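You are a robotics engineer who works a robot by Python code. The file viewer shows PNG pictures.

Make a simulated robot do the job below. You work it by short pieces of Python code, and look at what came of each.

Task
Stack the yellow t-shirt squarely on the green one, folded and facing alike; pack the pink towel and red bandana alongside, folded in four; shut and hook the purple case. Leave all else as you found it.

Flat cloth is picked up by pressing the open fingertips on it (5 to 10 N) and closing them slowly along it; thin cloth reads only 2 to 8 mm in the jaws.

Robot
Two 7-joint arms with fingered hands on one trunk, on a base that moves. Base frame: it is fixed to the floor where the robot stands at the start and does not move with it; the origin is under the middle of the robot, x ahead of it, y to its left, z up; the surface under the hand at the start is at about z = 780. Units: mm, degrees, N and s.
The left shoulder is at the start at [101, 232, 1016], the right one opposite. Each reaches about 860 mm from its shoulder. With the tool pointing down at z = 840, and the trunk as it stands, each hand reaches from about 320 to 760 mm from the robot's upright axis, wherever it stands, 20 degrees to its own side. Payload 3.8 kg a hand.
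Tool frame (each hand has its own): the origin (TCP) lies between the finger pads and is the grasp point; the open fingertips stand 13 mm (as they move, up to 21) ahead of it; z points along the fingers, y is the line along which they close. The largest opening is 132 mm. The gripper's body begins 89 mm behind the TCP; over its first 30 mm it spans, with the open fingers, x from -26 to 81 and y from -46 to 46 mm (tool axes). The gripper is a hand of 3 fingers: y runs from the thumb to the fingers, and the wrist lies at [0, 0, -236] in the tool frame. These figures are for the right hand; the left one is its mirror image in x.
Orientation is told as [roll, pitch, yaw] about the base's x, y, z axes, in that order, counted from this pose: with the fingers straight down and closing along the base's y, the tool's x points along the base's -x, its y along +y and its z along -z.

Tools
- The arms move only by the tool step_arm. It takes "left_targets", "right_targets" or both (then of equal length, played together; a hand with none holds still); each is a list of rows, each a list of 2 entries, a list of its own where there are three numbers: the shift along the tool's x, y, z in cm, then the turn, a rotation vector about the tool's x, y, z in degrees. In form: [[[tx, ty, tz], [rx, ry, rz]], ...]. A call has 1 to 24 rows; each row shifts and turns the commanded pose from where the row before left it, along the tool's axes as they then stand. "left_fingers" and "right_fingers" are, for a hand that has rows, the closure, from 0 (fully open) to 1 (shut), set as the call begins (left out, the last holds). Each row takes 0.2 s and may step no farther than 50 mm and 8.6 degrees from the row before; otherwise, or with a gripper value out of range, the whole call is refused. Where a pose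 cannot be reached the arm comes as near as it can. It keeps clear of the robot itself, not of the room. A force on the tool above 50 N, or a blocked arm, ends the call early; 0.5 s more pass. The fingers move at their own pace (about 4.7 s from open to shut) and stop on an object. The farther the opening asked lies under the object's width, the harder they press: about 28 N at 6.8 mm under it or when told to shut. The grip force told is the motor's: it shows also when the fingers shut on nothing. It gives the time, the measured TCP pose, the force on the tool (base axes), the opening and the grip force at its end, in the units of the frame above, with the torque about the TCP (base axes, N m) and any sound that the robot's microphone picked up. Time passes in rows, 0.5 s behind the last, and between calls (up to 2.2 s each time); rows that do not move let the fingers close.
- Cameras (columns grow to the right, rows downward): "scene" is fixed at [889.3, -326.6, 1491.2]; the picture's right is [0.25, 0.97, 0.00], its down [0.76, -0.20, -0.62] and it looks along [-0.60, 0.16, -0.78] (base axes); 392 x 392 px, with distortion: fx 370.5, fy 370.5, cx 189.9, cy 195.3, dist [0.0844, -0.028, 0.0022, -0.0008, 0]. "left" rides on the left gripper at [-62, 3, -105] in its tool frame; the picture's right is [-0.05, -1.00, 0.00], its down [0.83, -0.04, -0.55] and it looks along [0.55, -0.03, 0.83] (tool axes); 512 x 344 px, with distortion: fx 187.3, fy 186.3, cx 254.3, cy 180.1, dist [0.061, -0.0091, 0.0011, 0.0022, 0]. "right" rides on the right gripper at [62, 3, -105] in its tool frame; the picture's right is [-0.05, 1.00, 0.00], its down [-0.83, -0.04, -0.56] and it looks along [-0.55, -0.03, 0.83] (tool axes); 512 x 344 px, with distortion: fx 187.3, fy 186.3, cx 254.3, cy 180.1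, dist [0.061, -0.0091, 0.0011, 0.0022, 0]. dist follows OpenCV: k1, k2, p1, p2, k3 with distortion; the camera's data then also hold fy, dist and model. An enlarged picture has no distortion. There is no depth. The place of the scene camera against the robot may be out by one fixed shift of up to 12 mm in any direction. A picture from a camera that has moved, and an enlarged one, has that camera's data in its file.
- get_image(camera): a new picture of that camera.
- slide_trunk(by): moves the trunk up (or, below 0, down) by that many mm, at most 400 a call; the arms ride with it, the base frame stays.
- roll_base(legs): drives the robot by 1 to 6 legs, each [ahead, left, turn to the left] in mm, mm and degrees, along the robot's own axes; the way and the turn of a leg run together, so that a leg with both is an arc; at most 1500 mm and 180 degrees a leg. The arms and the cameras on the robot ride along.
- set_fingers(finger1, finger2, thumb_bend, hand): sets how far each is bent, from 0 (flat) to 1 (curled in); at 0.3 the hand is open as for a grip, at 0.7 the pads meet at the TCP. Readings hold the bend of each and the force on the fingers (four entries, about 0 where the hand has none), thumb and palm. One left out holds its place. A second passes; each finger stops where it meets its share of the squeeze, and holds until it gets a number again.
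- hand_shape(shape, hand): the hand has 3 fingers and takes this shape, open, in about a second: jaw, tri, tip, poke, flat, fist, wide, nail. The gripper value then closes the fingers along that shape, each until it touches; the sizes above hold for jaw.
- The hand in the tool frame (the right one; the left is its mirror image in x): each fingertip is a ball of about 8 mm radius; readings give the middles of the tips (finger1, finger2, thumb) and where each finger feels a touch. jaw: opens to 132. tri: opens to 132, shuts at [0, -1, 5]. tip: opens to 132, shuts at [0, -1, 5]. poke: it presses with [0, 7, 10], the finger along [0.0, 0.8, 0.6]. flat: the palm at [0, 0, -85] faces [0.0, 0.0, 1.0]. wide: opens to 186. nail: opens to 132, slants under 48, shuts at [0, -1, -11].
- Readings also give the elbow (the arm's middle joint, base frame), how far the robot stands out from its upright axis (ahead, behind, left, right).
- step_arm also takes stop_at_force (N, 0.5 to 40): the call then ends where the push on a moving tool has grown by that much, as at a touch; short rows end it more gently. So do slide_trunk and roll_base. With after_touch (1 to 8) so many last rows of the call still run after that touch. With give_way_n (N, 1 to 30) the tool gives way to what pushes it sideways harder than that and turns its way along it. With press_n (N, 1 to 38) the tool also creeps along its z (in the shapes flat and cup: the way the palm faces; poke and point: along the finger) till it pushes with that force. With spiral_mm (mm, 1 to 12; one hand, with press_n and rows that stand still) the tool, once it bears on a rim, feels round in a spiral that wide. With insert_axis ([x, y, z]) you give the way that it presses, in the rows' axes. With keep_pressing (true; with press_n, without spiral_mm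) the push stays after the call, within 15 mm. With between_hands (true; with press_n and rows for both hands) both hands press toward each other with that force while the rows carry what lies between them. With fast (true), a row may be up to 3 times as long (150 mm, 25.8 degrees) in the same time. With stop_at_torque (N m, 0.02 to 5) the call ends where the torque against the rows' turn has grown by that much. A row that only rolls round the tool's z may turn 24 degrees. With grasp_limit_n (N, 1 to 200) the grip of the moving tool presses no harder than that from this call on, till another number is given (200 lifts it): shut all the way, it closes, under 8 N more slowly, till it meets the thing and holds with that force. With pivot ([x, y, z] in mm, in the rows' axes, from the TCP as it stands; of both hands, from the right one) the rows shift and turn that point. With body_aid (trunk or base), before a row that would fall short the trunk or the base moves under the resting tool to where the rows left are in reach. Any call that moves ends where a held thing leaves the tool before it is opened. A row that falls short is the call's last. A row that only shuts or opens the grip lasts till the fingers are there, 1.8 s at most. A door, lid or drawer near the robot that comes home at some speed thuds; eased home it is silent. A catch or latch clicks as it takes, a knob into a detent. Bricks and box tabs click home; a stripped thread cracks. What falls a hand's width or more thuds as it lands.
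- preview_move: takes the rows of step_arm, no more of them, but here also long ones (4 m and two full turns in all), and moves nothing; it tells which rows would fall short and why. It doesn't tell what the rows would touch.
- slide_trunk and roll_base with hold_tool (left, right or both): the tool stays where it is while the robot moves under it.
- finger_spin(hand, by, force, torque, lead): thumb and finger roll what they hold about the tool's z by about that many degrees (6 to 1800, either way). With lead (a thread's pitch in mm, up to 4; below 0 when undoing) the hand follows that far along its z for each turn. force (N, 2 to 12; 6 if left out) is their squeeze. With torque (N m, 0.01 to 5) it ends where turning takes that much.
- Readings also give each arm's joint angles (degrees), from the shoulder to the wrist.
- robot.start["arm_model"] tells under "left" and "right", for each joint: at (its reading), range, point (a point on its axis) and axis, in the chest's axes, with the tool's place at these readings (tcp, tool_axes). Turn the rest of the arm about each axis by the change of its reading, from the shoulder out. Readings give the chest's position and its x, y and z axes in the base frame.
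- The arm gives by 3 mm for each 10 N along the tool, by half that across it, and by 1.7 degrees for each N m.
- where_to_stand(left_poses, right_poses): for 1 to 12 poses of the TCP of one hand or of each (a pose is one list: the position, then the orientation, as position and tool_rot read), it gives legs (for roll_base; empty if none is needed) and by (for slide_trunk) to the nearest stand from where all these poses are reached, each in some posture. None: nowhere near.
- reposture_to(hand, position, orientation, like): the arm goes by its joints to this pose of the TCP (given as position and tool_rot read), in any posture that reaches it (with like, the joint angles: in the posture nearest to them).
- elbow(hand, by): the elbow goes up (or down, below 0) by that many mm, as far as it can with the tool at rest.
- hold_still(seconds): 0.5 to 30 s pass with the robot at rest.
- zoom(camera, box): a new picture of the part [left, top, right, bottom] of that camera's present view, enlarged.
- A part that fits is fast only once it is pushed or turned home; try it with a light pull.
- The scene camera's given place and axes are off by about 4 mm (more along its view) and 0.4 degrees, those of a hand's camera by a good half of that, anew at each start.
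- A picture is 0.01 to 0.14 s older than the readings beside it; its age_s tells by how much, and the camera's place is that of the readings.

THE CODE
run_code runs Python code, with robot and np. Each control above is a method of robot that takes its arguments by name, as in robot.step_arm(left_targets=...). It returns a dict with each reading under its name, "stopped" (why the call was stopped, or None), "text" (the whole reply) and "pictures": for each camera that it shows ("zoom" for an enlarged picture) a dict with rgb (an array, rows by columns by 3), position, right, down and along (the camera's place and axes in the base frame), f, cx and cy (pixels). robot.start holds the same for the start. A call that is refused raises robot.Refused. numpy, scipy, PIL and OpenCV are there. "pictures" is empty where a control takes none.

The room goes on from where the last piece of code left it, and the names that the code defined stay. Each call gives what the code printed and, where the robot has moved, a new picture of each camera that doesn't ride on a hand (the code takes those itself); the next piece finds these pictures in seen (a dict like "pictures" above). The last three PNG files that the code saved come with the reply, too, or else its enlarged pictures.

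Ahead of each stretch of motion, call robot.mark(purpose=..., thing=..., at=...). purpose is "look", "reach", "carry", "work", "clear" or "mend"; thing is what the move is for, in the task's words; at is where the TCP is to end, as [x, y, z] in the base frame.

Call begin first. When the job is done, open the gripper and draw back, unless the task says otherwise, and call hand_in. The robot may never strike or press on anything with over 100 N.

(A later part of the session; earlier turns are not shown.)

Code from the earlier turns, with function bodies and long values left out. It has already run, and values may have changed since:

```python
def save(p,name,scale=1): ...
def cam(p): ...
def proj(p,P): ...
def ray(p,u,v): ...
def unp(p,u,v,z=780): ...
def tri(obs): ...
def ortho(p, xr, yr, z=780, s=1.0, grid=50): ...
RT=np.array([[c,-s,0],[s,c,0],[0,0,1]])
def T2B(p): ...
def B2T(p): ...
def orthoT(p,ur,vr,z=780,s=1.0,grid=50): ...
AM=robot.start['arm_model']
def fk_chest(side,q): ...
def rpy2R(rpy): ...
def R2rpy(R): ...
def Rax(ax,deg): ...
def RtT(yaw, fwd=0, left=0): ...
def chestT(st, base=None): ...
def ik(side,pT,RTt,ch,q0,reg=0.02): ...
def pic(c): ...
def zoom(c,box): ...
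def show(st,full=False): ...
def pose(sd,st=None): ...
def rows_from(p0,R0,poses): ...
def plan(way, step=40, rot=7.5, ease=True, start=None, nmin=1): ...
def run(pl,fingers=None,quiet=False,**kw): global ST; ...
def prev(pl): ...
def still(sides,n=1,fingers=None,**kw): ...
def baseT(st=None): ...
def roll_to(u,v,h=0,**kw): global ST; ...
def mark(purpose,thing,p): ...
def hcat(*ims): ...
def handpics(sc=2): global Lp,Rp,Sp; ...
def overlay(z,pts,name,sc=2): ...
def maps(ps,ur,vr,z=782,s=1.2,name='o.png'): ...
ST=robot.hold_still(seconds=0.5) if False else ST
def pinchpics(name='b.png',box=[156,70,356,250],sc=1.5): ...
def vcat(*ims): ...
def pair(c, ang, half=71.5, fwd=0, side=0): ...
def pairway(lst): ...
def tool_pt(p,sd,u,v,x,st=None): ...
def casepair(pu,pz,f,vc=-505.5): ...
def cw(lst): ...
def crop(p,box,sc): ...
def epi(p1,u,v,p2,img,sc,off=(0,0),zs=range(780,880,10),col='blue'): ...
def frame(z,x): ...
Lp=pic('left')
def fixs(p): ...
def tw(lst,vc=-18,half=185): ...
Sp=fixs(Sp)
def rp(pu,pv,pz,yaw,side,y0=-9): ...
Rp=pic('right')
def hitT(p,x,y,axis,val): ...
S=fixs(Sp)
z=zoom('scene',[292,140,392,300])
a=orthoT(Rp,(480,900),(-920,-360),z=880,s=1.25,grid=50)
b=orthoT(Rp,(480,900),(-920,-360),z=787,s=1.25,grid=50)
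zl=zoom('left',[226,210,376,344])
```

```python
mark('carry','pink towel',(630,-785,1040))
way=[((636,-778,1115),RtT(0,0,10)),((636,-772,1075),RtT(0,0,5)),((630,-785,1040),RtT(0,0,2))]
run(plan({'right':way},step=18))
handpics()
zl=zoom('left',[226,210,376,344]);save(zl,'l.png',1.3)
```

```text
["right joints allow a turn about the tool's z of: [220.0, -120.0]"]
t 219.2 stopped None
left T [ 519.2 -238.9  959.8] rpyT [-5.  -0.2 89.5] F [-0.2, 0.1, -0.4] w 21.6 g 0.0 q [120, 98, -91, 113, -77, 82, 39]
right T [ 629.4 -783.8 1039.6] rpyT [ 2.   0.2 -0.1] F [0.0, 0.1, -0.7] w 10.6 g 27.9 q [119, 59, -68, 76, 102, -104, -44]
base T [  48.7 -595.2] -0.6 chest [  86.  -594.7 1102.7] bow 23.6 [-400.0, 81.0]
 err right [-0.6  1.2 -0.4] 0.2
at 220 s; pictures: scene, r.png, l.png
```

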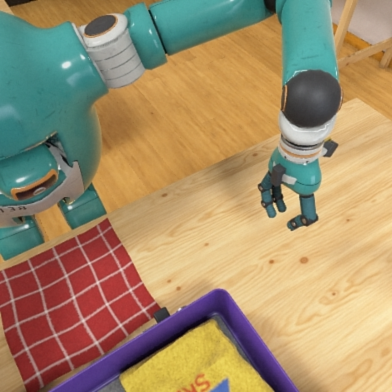

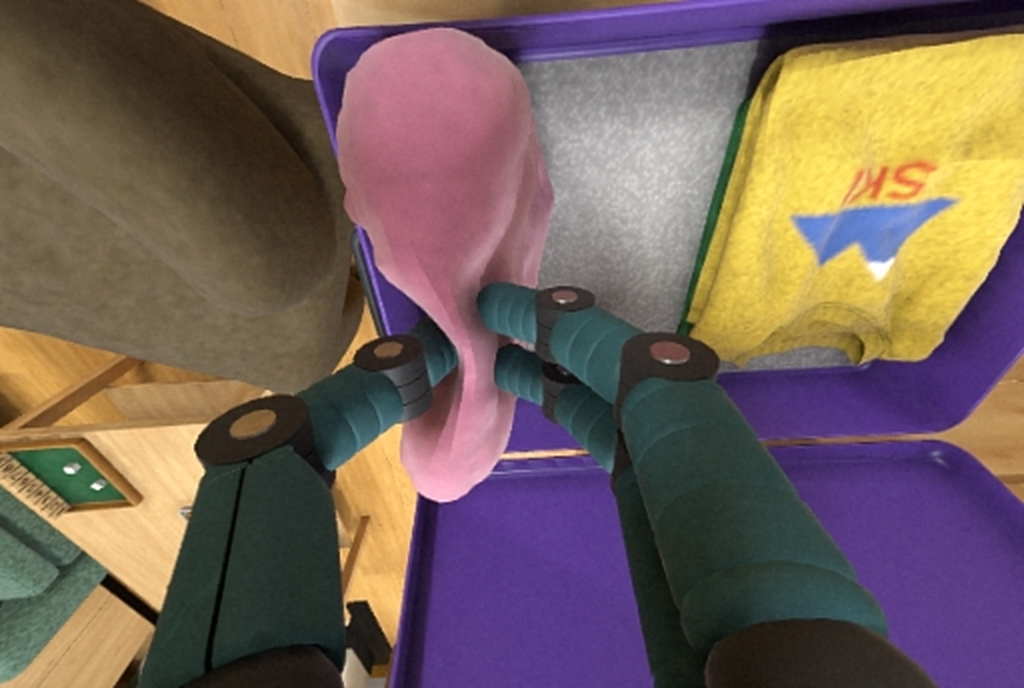

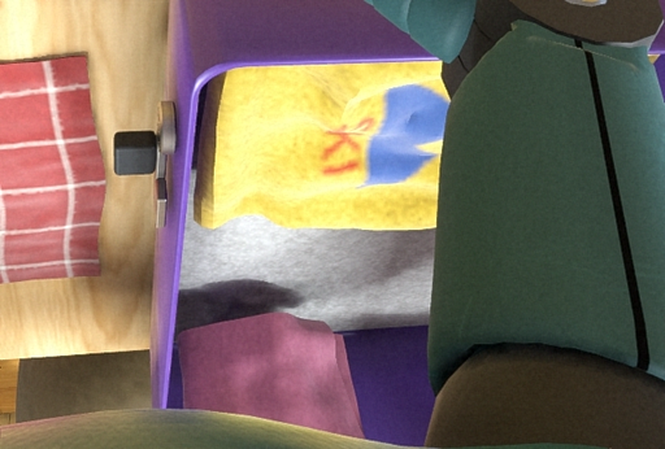

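```python
for px in [(180,333),(230,320),(275,313),(328,324),(343,338)]:
    print(px,[hitT(zl,px[0]/1.3,px[1]/1.3,1,v).round() for v in (-750,-770,-790,-810)])
print('floor edge',[hitT(zl,x/1.3,y/1.3,2,787).round() for x,y in [(345,331),(425,326),(178,315),(190,228),(300,229)]])
print('rim',[hitT(zl,x/1.3,y/1.3,2,880).round() for x,y in [(170,400),(178,300),(195,100),(300,62)]])
for px in [(553,200),(540,275),(530,110)]:
    print('R',[hitT(Rp,px[0]/2,px[1]/2,2,z).round() for z in (820,840,880)])
for px in [(347,210),(338,140),(380,270)]:
    print('R',[hitT(Rp,px[0]/2,px[1]/2,2,z).round() for z in (820,840,880)])
a=orthoT(Rp,(480,900),(-920,-360),z=880,s=1.25,grid=50);b=orthoT(Rp,(480,900),(-920,-360),z=787,s=1.25,grid=50)
hcat(a,b).save('o.png')
```

```text
(180, 333) [array([ 556., -750.,  826.]), array([ 557., -770.,  818.]), array([ 559., -790.,  810.]), array([ 561., -810.,  802.])]
(230, 320) [array([ 597., -750.,  820.]), array([ 600., -770.,  811.]), array([ 603., -790.,  803.]), array([ 606., -810.,  794.])]
(275, 313) [array([ 634., -750.,  817.]), array([ 639., -770.,  809.]), array([ 643., -790.,  800.]), array([ 648., -810.,  792.])]
(328, 324) [array([ 676., -750.,  828.]), array([ 681., -770.,  820.]), array([ 687., -790.,  812.]), array([ 693., -810.,  804.])]
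(343, 338) [array([ 685., -750.,  839.]), array([ 691., -770.,  831.]), array([ 697., -790.,  824.]), array([ 703., -810.,  816.])]
floor edge [array([ 725., -868.,  787.]), array([ 807., -872.,  787.]), array([ 560., -810.,  787.]), array([ 563., -670.,  787.]), array([ 652., -682.,  787.])]
rim [array([ 542., -721.,  880.]), array([ 542., -579.,  880.]), array([ 541., -405.,  880.]), array([ 584., -383.,  880.])]
R [array([ 630., -741.,  820.]), array([ 626., -744.,  840.]), array([ 619., -749.,  880.])]
R [array([ 692., -752.,  820.]), array([ 685., -754.,  840.]), array([ 669., -758.,  880.])]
R [array([ 570., -759.,  820.]), array([ 570., -760.,  840.]), array([ 570., -764.,  880.])]
R [array([ 628., -906.,  820.]), array([ 625., -899.,  840.]), array([ 617., -884.,  880.])]
R [array([ 581., -898.,  820.]), array([ 581., -891.,  840.]), array([ 579., -877.,  880.])]
R [array([ 678., -893.,  820.]), array([ 672., -886.,  840.]), array([ 658., -873.,  880.])]
at 220 s; pictures: o.png
```

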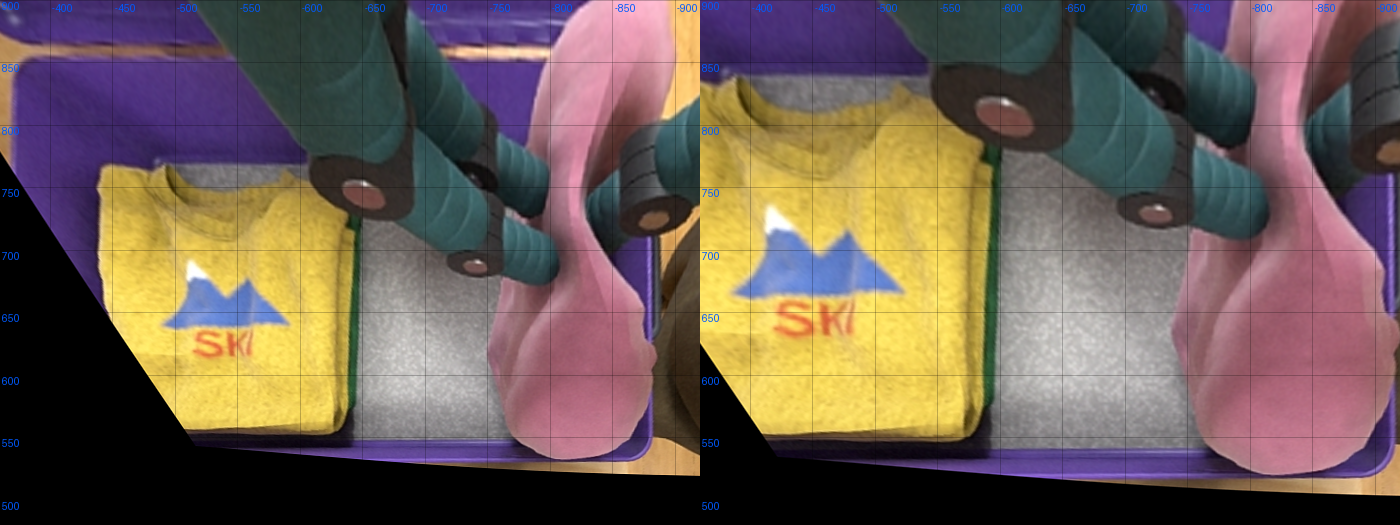

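```python
mark('carry','pink towel',(623,-858,1012))
way=[((626,-825,1034),RtT(0,0,-4)),((623,-855,1024),RtT(0,0,-10)),((623,-858,1012),RtT(0,0,-12))]
pl=plan({'right':way},step=16);prev(pl)
run(pl)
handpics()
zl=zoom('left',[226,210,376,344]);save(zl,'l.png',1.3)
```

```text
7 rows: every row is in reach
right fingertips at the last pose, as now bent (base frame): [[837.0, -645.0, 1009.0], [859.0, -636.0, 1009.0], [854.0, -660.0, 1014.0]]
["right joints allow a turn about the tool's z of: [220.0, -120.0]"]
t 221.9 stopped None
left T [ 519.2 -239.1  960. ] rpyT [-5.1 -0.2 89.5] F [0.0, -0.4, -0.3] w 21.6 g 0.0 q [120, 98, -90, 113, -77, 82, 39]
right T [ 623.6 -858.2 1012.7] rpyT [-12.1  -0.1  -0. ] F [0.2, 0.2, -0.6] w 10.4 g 27.7 q [120, 64, -78, 81, 96, -105, -47]
base T [  48.7 -595.3] -0.6 chest [  86.1 -595.  1102.3] bow 23.6 [-400.0, 81.0]
 err right [ 0.6 -0.2  0.7] 0.1
at 222 s; pictures: scene, r.png, l.png
```

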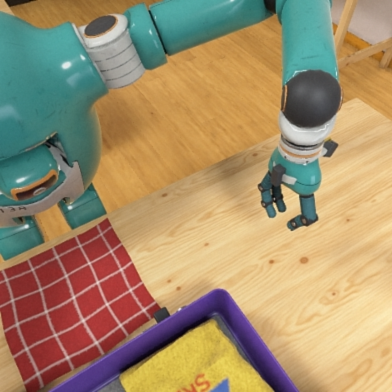

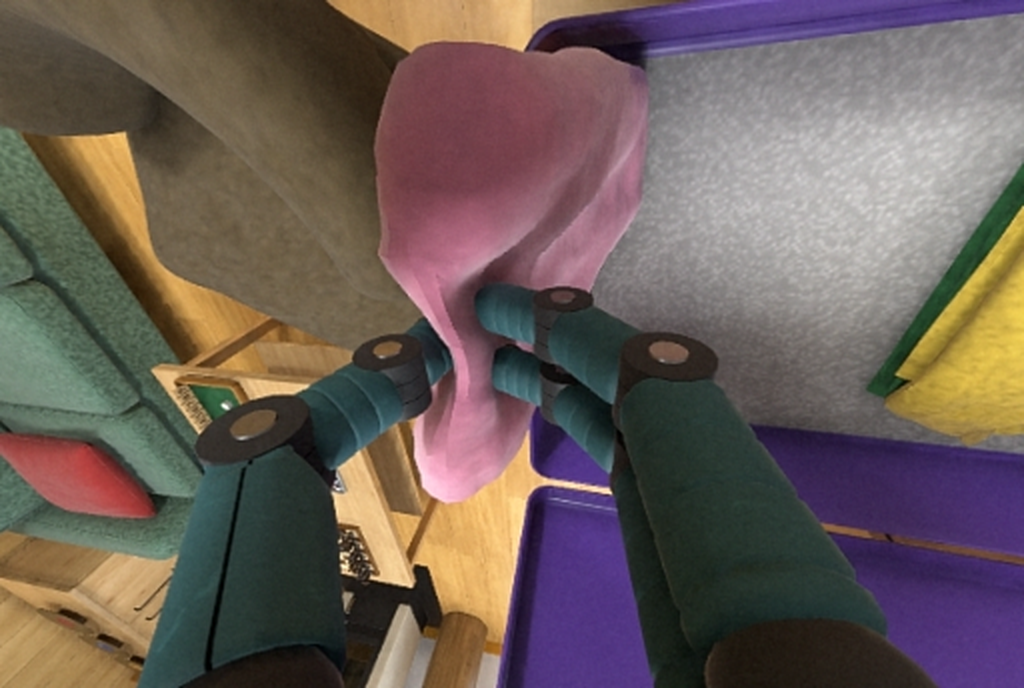

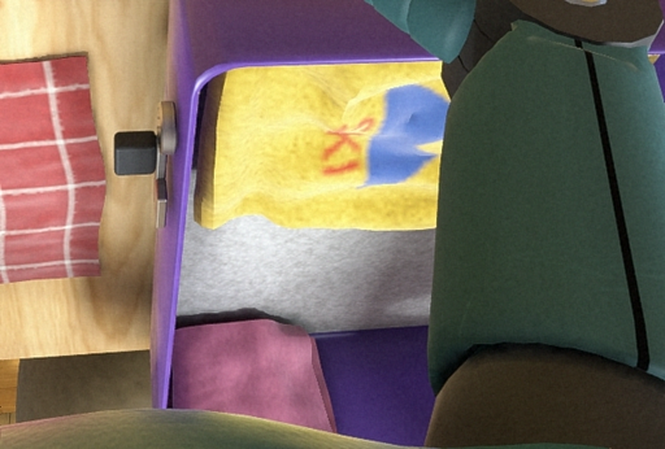

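```python
for px in [(178,330),(230,322),(265,320),(300,328),(315,338)]:
    print(px,[hitT(zl,px[0]/1.3,px[1]/1.3,2,z).round() for z in (790,797,805,812)])
for px in [(648,75),(643,150),(641,200),(600,275)]:
    print('R',[hitT(Rp,px[0]/2,px[1]/2,2,z).round() for z in (790,805,820)])
b=orthoT(Rp,(500,860),(-920,-560),z=795,s=2,grid=20);b.save('o.png')
```

```text
(178, 330) [array([ 561., -832.,  790.]), array([ 559., -815.,  797.]), array([ 558., -796.,  805.]), array([ 557., -779.,  812.])]
(230, 322) [array([ 608., -824.,  790.]), array([ 605., -807.,  797.]), array([ 602., -788.,  805.]), array([ 600., -772.,  812.])]
(265, 320) [array([ 641., -825.,  790.]), array([ 637., -809.,  797.]), array([ 633., -790.,  805.]), array([ 630., -773.,  812.])]
(300, 328) [array([ 677., -847.,  790.]), array([ 672., -830.,  797.]), array([ 667., -810.,  805.]), array([ 663., -793.,  812.])]
(315, 338) [array([ 695., -870.,  790.]), array([ 690., -853.,  797.]), array([ 685., -832.,  805.]), array([ 680., -815.,  812.])]
R [array([ 551., -811.,  790.]), array([ 552., -812.,  805.]), array([ 552., -813.,  820.])]
R [array([ 593., -807.,  790.]), array([ 592., -809.,  805.]), array([ 590., -810.,  820.])]
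R [array([ 626., -804.,  790.]), array([ 623., -805.,  805.]), array([ 620., -806.,  820.])]
R [array([ 686., -828.,  790.]), array([ 680., -829.,  805.]), array([ 675., -829.,  820.])]
at 222 s; pictures: o.png
```

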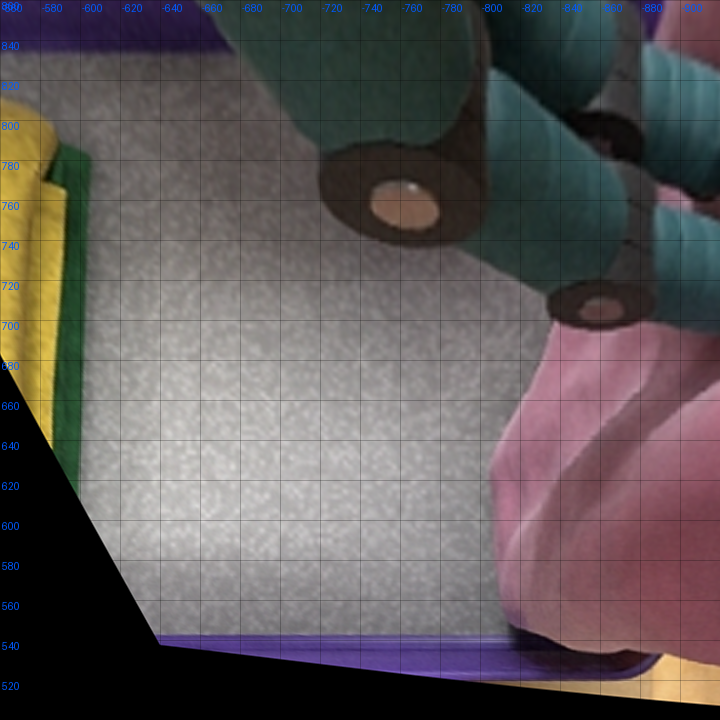

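```python
mark('carry','pink towel',(622,-715,905))
way=[((623,-850,1001),RtT(0,0,-12)),((623,-805,997),RtT(0,0,-14)),((622,-760,982),RtT(0,0,-18)),((622,-728,950),RtT(0,0,-22)),((622,-715,905),RtT(0,0,-25))]
pl=plan({'right':way},step=18);prev(pl)
run(pl)
handpics()
zl=zoom('left',[226,210,376,344]);save(zl,'l.png',1.3)
```

```text
13 rows: every row is in reach
right fingertips at the last pose, as now bent (base frame): [[793.0, -508.0, 903.0], [816.0, -500.0, 903.0], [810.0, -523.0, 912.0]]
["right joints allow a turn about the tool's z of: [200.0, -140.0]"]
t 225.3 stopped None
left T [ 519.4 -239.1  959.9] rpyT [-5.1 -0.2 89.5] F [0.1, -0.4, -0.3] w 21.6 g 0.1 q [120, 98, -91, 113, -77, 82, 39]
right T [ 622.3 -715.2  905. ] rpyT [-24.7   0.    0.1] F [0.2, 0.0, -0.3] w 10.4 g 27.9 q [119, 36, -89, 72, 90, -102, -30]
base T [  48.7 -595.2] -0.6 chest [  86.1 -594.9 1102.5] bow 23.6 [-400.0, 81.0]
 err right [ 0.3 -0.2  0. ] 0.3
at 226 s; pictures: scene, r.png, l.png
```

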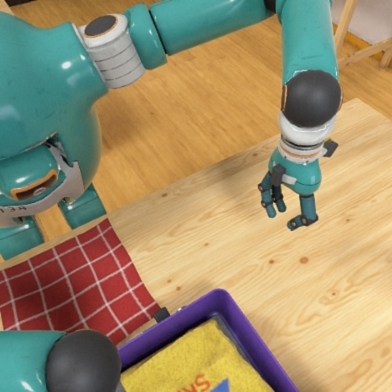

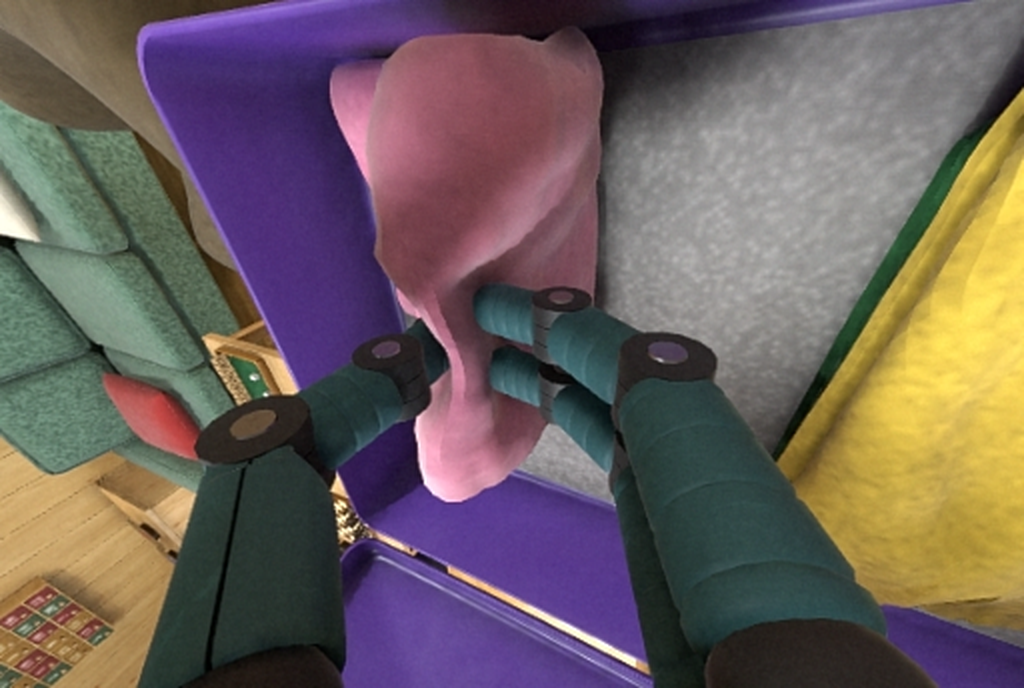

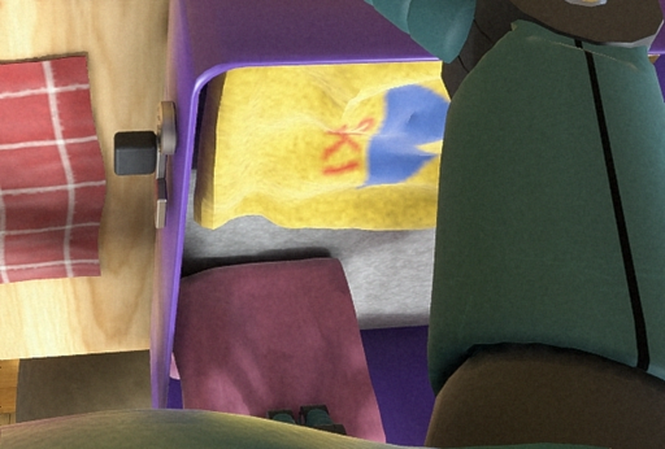

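```python
for px in [(185,277),(260,261),(335,258)]:
    print(px,[hitT(zl,px[0]/1.3,px[1]/1.3,2,z).round() for z in (790,797,805,812)])
for px in [(603,70),(598,200),(592,290)]:
    print('R',[hitT(Rp,px[0]/2,px[1]/2,2,z).round() for z in (790,805,820)])
for px in [(333,72),(400,290),(405,310)]:
    print('Rend',[hitT(Rp,px[0]/2,px[1]/2,2,z).round() for z in (790,805,820,835)])
b=orthoT(Rp,(500,860),(-920,-560),z=795,s=2,grid=20);b.save('o.png')
```

```text
(185, 277) [array([ 563., -738.,  790.]), array([ 561., -724.,  797.]), array([ 560., -707.,  805.]), array([ 558., -693.,  812.])]
(260, 261) [array([ 624., -721.,  790.]), array([ 621., -707.,  797.]), array([ 617., -691.,  805.]), array([ 614., -677.,  812.])]
(335, 258) [array([ 688., -724.,  790.]), array([ 683., -710.,  797.]), array([ 678., -694.,  805.]), array([ 673., -680.,  812.])]
R [array([ 550., -720.,  790.]), array([ 551., -716.,  805.]), array([ 552., -712.,  820.])]
R [array([ 602., -717.,  790.]), array([ 599., -713.,  805.]), array([ 596., -710.,  820.])]
R [array([ 652., -716.,  790.]), array([ 645., -712.,  805.]), array([ 638., -709.,  820.])]
Rend [array([ 541., -874.,  790.]), array([ 542., -859.,  805.]), array([ 543., -844.,  820.]), array([ 545., -830.,  835.])]
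Rend [array([ 671., -863.,  790.]), array([ 663., -849.,  805.]), array([ 655., -835.,  820.]), array([ 647., -821.,  835.])]
Rend [array([ 688., -863.,  790.]), array([ 679., -849.,  805.]), array([ 670., -835.,  820.]), array([ 660., -821.,  835.])]
at 226 s; pictures: o.png
```

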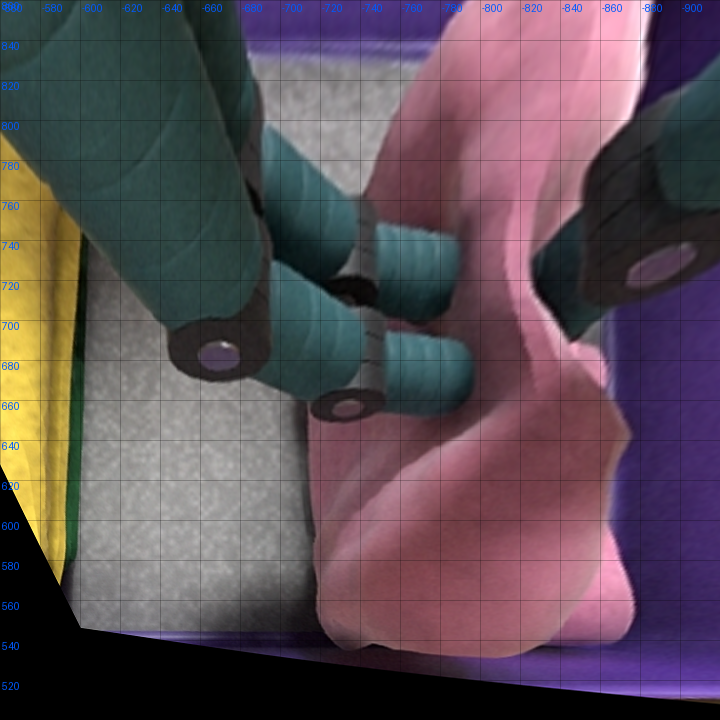

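```python
mark('carry','pink towel',(624,-632,812))
way=[((623,-682,880),RtT(0,0,-20)),((624,-650,848),RtT(0,0,-13)),((624,-632,813),RtT(0,0,-6))]
pl=plan({'right':way},step=16)
run(pl)
handpics()
zl=zoom('left',[226,210,376,344]);save(zl,'l.png',1.3)
```

```text
["right joints allow a turn about the tool's z of: [200.0, -140.0]"]
t 228.4 stopped None
left T [ 519.1 -239.1  959.9] rpyT [-5.1 -0.2 89.5] F [0.0, 0.0, -0.2] w 21.6 g 0.2 q [121, 98, -90, 113, -77, 83, 39]
right T [ 623.8 -632.1  813.7] rpyT [-6.4 -0.4 -0. ] F [0.0, 0.3, 1.6] w 9.8 g 28.0 q [110, 32, -85, 70, 90, -85, -28]
base T [  48.7 -595.2] -0.6 chest [  86.3 -594.9 1100.9] bow 23.8 [-400.0, 81.0]
 err right [-0.2 -0.1  0.7] 0.6
at 228 s; pictures: scene, r.png, l.png
```

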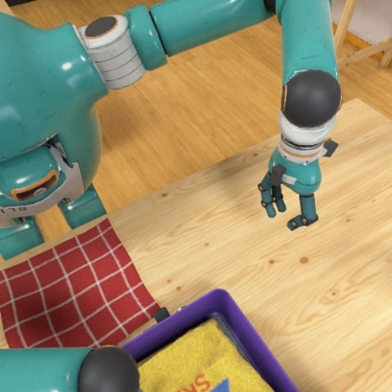

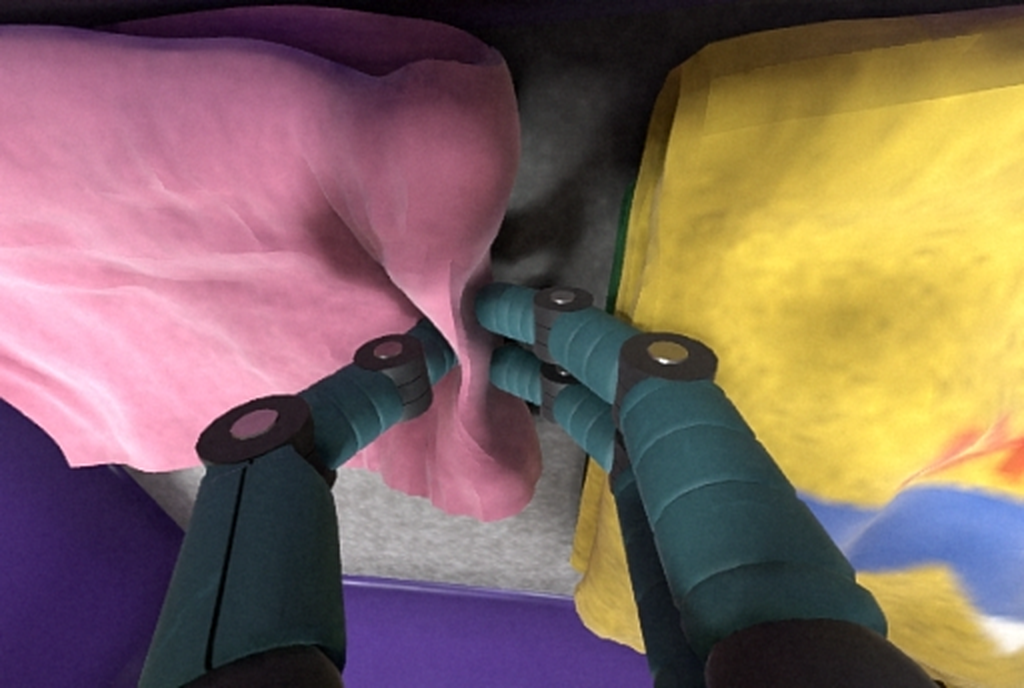

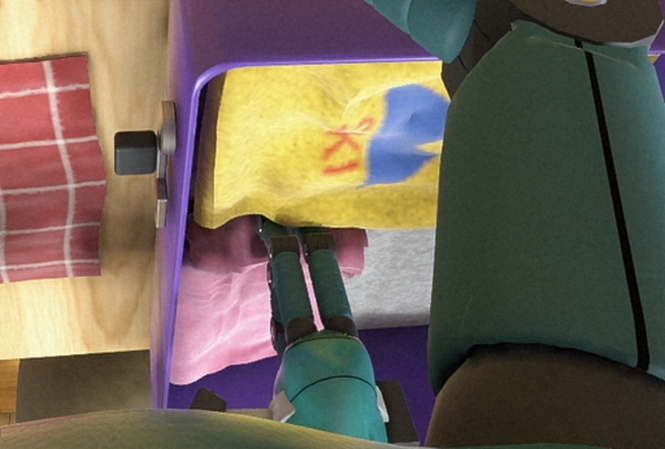

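```python
mark('clear','pink towel',(600,-650,975))
p0,R=pose('right')
pl={'right':[(p0,R),(p0,R),(p0+[0,0,3],R),(p0+[0,0,10],R)]}
pl2=plan({'right':[((624,-632,870),RtT(0,0,-4)),((615,-640,935),RtT(0,0,0)),((600,-650,975),RtT(0,0,0))]},step=32,start={'right':pl['right'][-1]})
run({'right':pl['right']+pl2['right']},fingers={'right':0.76})
handpics()
b=orthoT(Rp,(500,880),(-900,-380),z=800,s=2,grid=20);b.save('o.png')
```

```text
["right joints allow a turn about the tool's z of: [200.0, -140.0]"]
t 231.4 stopped None
left T [ 519.  -239.2  959.8] rpyT [-5.  -0.2 89.5] F [-0.3, -0.4, 0.0] w 21.6 g 0.0 q [120, 98, -91, 113, -77, 82, 39]
right T [ 600.6 -650.2  974.2] rpyT [-0.   0.2  0.3] F [0.3, 0.1, -0.2] w 31.9 g 0.1 q [120, 44, -76, 80, 102, -94, -28]
base T [  48.7 -595.3] -0.6 chest [  86.  -595.  1102.1] bow 23.7 [-400.0, 81.0]
 err right [ 0.6 -0.2 -0.8] 0.4
at 231 s; pictures: scene, l.png, r.png, o.png
```

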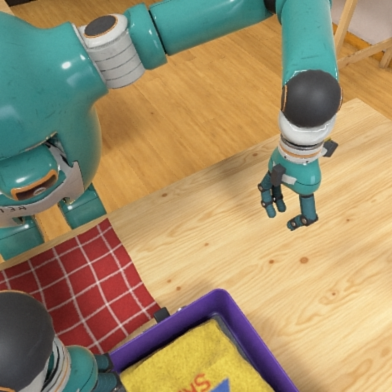

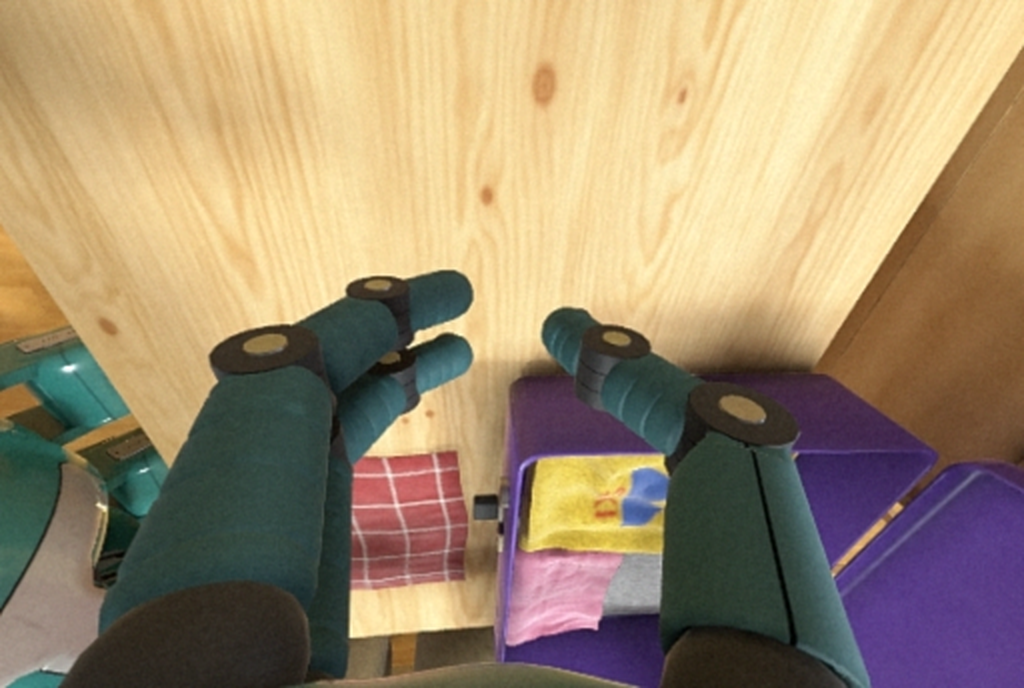

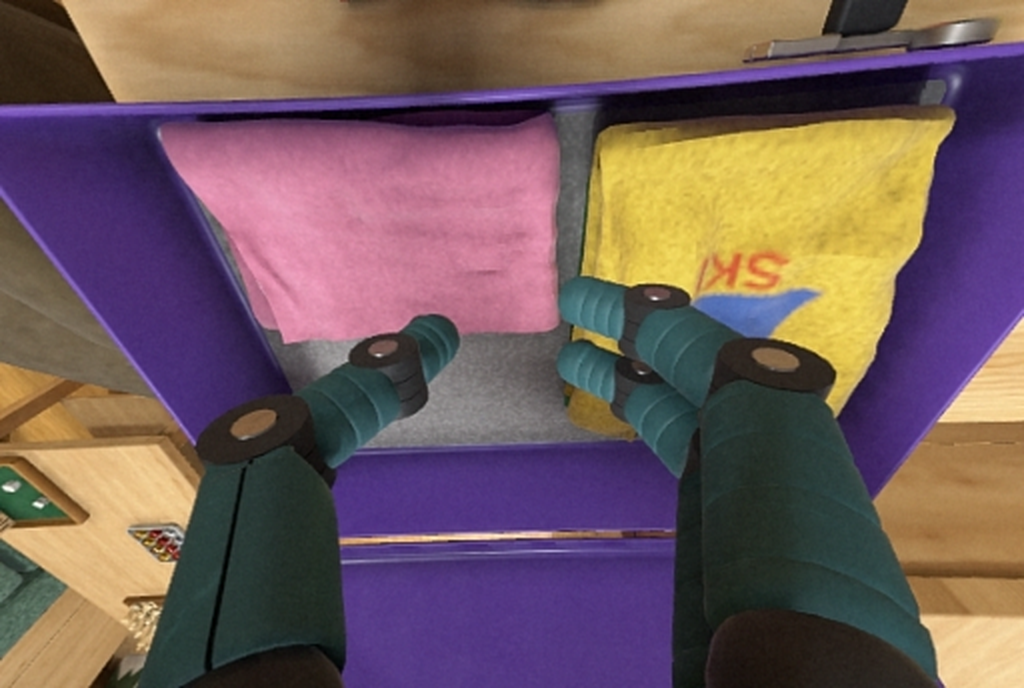

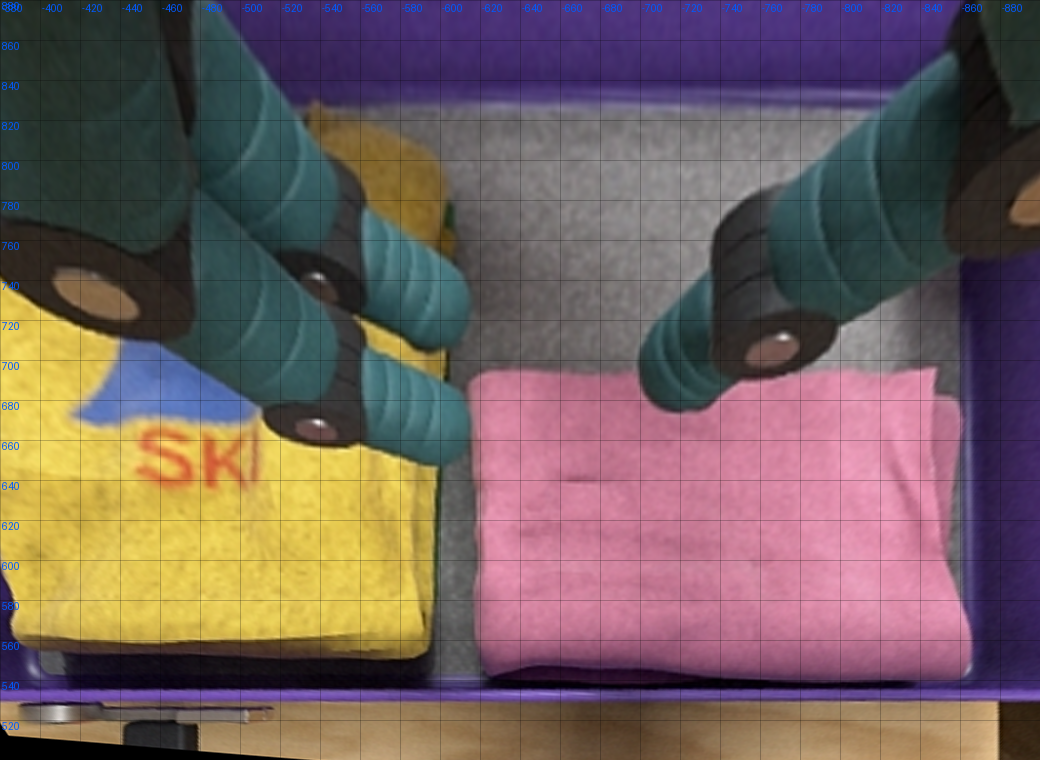

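```python
Rtow=Rp
zh1=zoom('right',[356,0,512,60]);save(zh1,'b.png',2)
S=fixs(Sp)
a=orthoT(S,(190,540),(-790,-440),z=783,s=2,grid=20);b=orthoT(Lp,(190,540),(-790,-440),z=783,s=2,grid=20)
hcat(a,b).save('o.png')
def P6(p,R): return [float(x) for x in T2B(p)]+[float(x) for x in R2rpy(RT@R)]
print(robot.where_to_stand(left_poses=[P6((240,-617,797),RtT(0)),P6((240,-617,930),RtT(0)),P6((240,-740,800),RtT(0))],right_poses=[P6((477,-617,797),RtT(0)),P6((477,-617,930),RtT(0)),P6((477,-740,800),RtT(0))])['text'])
```

```text
legs: [[-75.0, 0.0, 0.0]]
by: 0.0
at 231 s; pictures: scene, b.png, o.png
```

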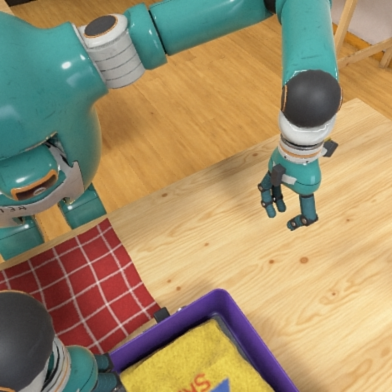

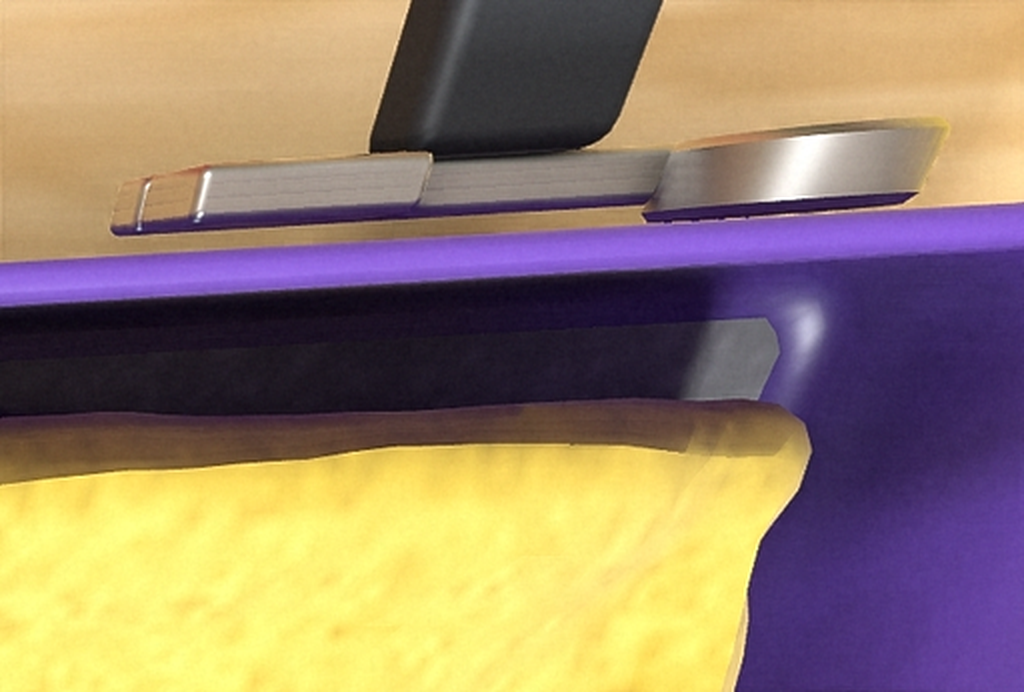

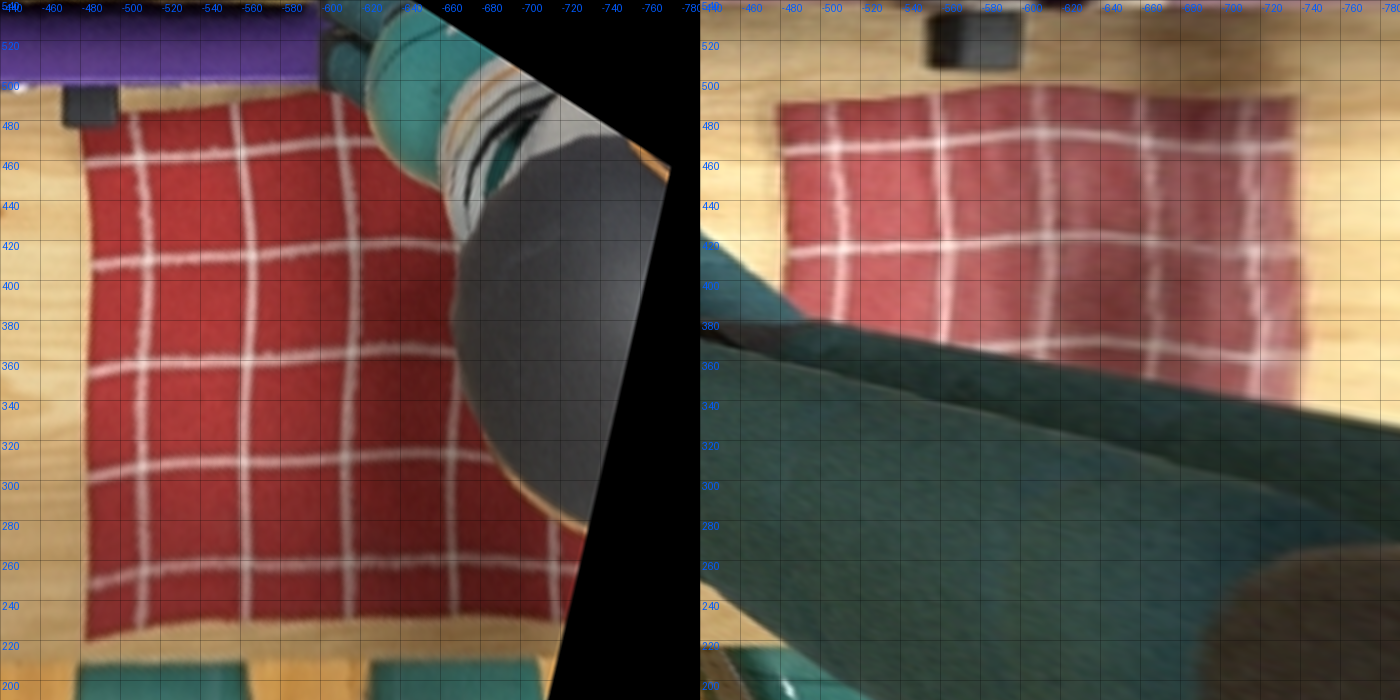

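```python
for base in [(-100,-675,0),(-80,-660,0)]:
    ch=chestT(ST,base);print(base)
    ql=ST['left_joint angles'];qr=ST['right_joint angles']
    for (pl_,Rl),(pr_,Rr) in [(((300,-480,920),RtT(45)),((470,-680,930),RtT(0))),(((252,-614,870),RtT(0)),((475,-612,870),RtT(0))),(((252,-614,797),RtT(0)),((475,-612,797),RtT(0))),(((252,-614,930),RtT(0)),((475,-612,930),RtT(0))),(((252,-740,800),RtT(0)),((475,-740,800),RtT(0))),(((300,-690,870),RtT(45)),((420,-760,870),RtT(45))),(((363,-635,797),RtT(90,0,-6)),((363,-725,797),RtT(90,0,6)))]:
        ql,e1,r1,P1=ik('left',pl_,Rl,ch,ql);qr,e2,r2,P2=ik('right',pr_,Rr,ch,qr)
        print(ql.round(),round(e1),P1[3].round(),'|',qr.round(),round(e2),P2[3].round())
print(AM['left']['range'])
```

```text
(-100, -675, 0)
[121.  79. -88. 129. -77.  79.  28.] 0 [ 188. -207. 1206.] | [118.  35. -78.  71.  98. -91. -28.] 0 [ 305. -929. 1158.]
[119.  52. -88. 129. -86.  75.  11.] 0 [ 278. -325. 1179.] | [116.  21. -81.  57.  95. -86. -29.] 0 [ 304. -857. 1123.]
[112.  48. -94. 127. -97.  71.  13.] 0 [ 288. -334. 1132.] | [110.  18. -83.  55.  92. -80. -30.] 0 [ 302. -851. 1083.]
[124.  55. -82. 128. -76.  80.   8.] 0 [ 267. -318. 1210.] | [121.  22. -78.  56.  98. -91. -30.] 0 [ 301. -855. 1155.]
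[116.  26. -91. 109. -92.  73.  17.] 0 [ 306. -459. 1124.] | [106.  40. -83.  76.  91. -79. -31.] 0 [ 301. -976. 1094.]
[121.  39. -88. 110. -82.  76.  50.] 0 [ 298. -399. 1174.] | [110.  51. -80.  96.  94. -84. -66.] 0 [  286. -1026.  1134.]
[111.  48. -92. 105. -89.  66.  80.] 0 [ 289. -336. 1127.] | [ 102.   50.  -82.  107.   86.  -73. -100.] 0 [  284. -1032.  1092.]
(-80, -660, 0)
[121.  78. -88. 132. -77.  79.  34.] 0 [ 213. -198. 1208.] | [118.  40. -78.  80.  99. -90. -24.] 0 [ 322. -940. 1160.]
[120.  49. -88. 131. -86.  75.  16.] 0 [ 304. -329. 1181.] | [115.  26. -81.  68.  95. -86. -24.] 0 [ 327. -871. 1126.]
[113.  45. -95. 129. -98.  71.  19.] 0 [ 314. -338. 1132.] | [109.  24. -84.  65.  91. -80. -25.] 0 [ 326. -866. 1086.]
[125.  52. -81. 130. -76.  80.  14.] 0 [ 293. -321. 1212.] | [120.  28. -78.  67.  98. -91. -25.] 0 [ 325. -870. 1158.]
[117.  23. -91. 109. -92.  73.  20.] 0 [ 324. -464. 1125.] | [105.  45. -83.  84.  90. -78. -27.] 0 [ 315. -985. 1097.]
[122.  36. -88. 112. -82.  76.  55.] 0 [ 319. -400. 1176.] | [109.  55. -79. 102.  94. -84. -64.] 0 [  297. -1031.  1136.]
[111.  46. -93. 108. -91.  65.  85.] 0 [ 312. -331. 1127.] | [102.  53. -83. 113.  85. -72. -98.] 0 [  296. -1034.  1095.]
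[[-66.0, 170.0], [-23.0, 147.0], [-147.0, 147.0], [2.0, 144.0], [-164.0, 164.0], [-115.0, 115.0], [-172.0, 172.0]]
at 231 s; pictures: none, as the robot has not moved
```

```python
mark('reach','red bandana',(475,-612,880))
roll_to(-100,-670,0)
pL,RL=pose('left');pR,RR_=pose('right')
pl=plan({'left':[((300,-480,935),RtT(45)),((252,-612,880),RtT(0))],'right':[((462,-665,940),RtT(0)),((474,-612,880),RtT(0))]},step=36)
prev(pl)
```

```text
t 233.4 stopped None
left T [ 369.  -311.3  959.5] rpyT [-5.  -0.2 90.2] F [-0.1, -0.4, 0.2] w 21.6 g 0.0 q [121, 98, -90, 113, -77, 82, 39]
right T [ 455.1 -721.7  973.6] rpyT [-0.   0.3  0.9] F [0.2, 0.2, 0.0] w 31.9 g 0.1 q [120, 44, -76, 80, 102, -94, -28]
base T [ -92.2 -674.2] 0.4 chest [ -60.3 -672.1 1102.2] bow 23.7 [-401.0, 80.0]
14 rows: every row is in reach
left fingertips at the last pose, as now bent (base frame): [[425.0, -490.0, 875.0], [403.0, -497.0, 875.0], [425.0, -531.0, 876.0]]
right fingertips at the last pose, as now bent (base frame): [[613.0, -428.0, 875.0], [636.0, -421.0, 875.0], [639.0, -471.0, 876.0]]
at 233 s; pictures: scene
```

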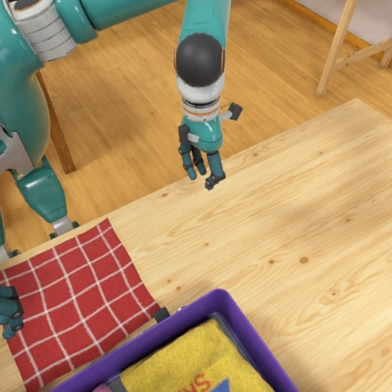

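```python
handpics();Lfront=Lp;Rfront=Rp
zh2=zoom('right',[316,90,456,200]);save(zh2,'b.png',1.5)
```

```text
at 233 s; pictures: l.png, r.png, b.png
```

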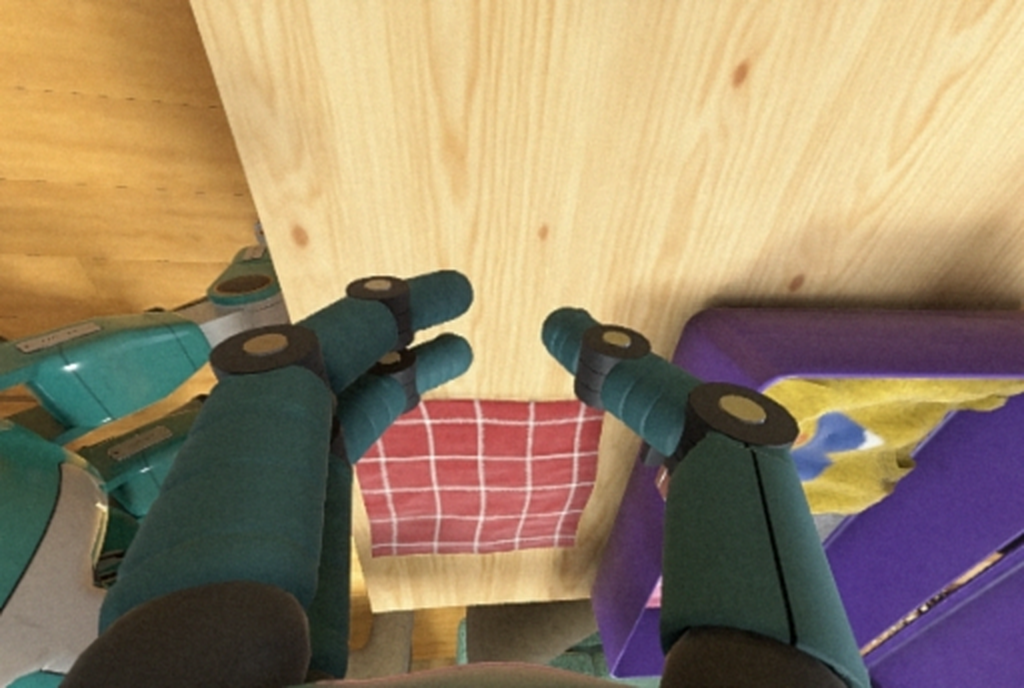

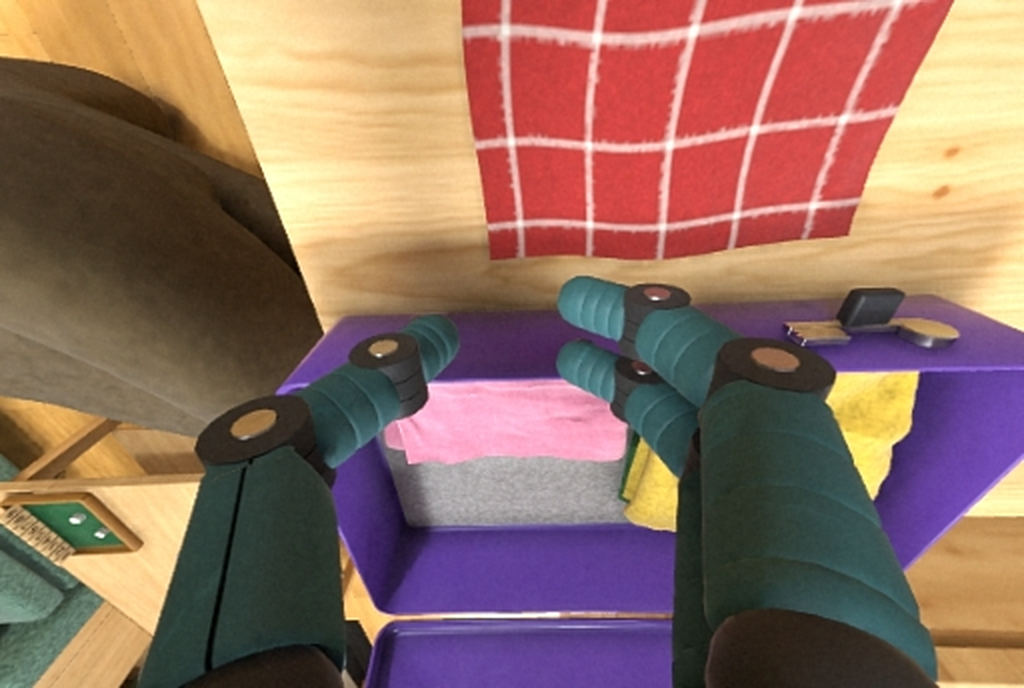

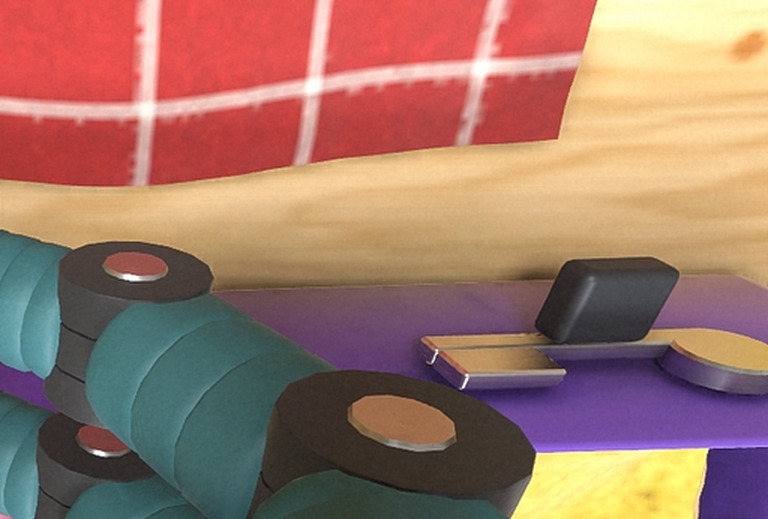

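```python
a=orthoT(Rp,(190,540),(-790,-440),z=783,s=2,grid=20);b=orthoT(Lp,(190,540),(-790,-440),z=783,s=2,grid=20)
hcat(a,b).save('o0.png')
pl=plan({'left':[((300,-480,935),RtT(45)),((252,-612,870),RtT(0))],'right':[((462,-665,940),RtT(0)),((474,-612,870),RtT(0))]},step=36)
run(pl,fingers={'left':0.74,'right':0.74})
handpics()
a=orthoT(Rp,(190,540),(-790,-440),z=783,s=2,grid=20);b=orthoT(Lp,(190,540),(-790,-440),z=783,s=2,grid=20)
hcat(a,b).save('o.png')
```

```text
["left joints allow a turn about the tool's z of: [180.0, -160.0]", "right joints allow a turn about the tool's z of: [200.0, -140.0]"]
t 236.7 stopped None
left T [ 251.2 -612.6  870. ] rpyT [ 0.  -0.1 -0.1] F [-0.2, -0.1, -0.5] w 33.3 g 0.0 q [119, 52, -88, 130, -86, 76, 12]
right T [ 473.1 -612.5  870.4] rpyT [ 0.   0.1 -0.1] F [0.1, 0.0, -0.1] w 33.9 g 0.0 q [115, 22, -79, 59, 94, -87, -28]
base T [ -92.5 -674.3] 0.4 chest [ -60.8 -672.2 1102. ] bow 23.7 [-401.0, 80.0]
 err left [-0.8 -0.6  0. ] 0.1
 err right [-0.9 -0.5  0.4] 0.1
at 237 s; pictures: scene, l.png, r.png, o.png
```

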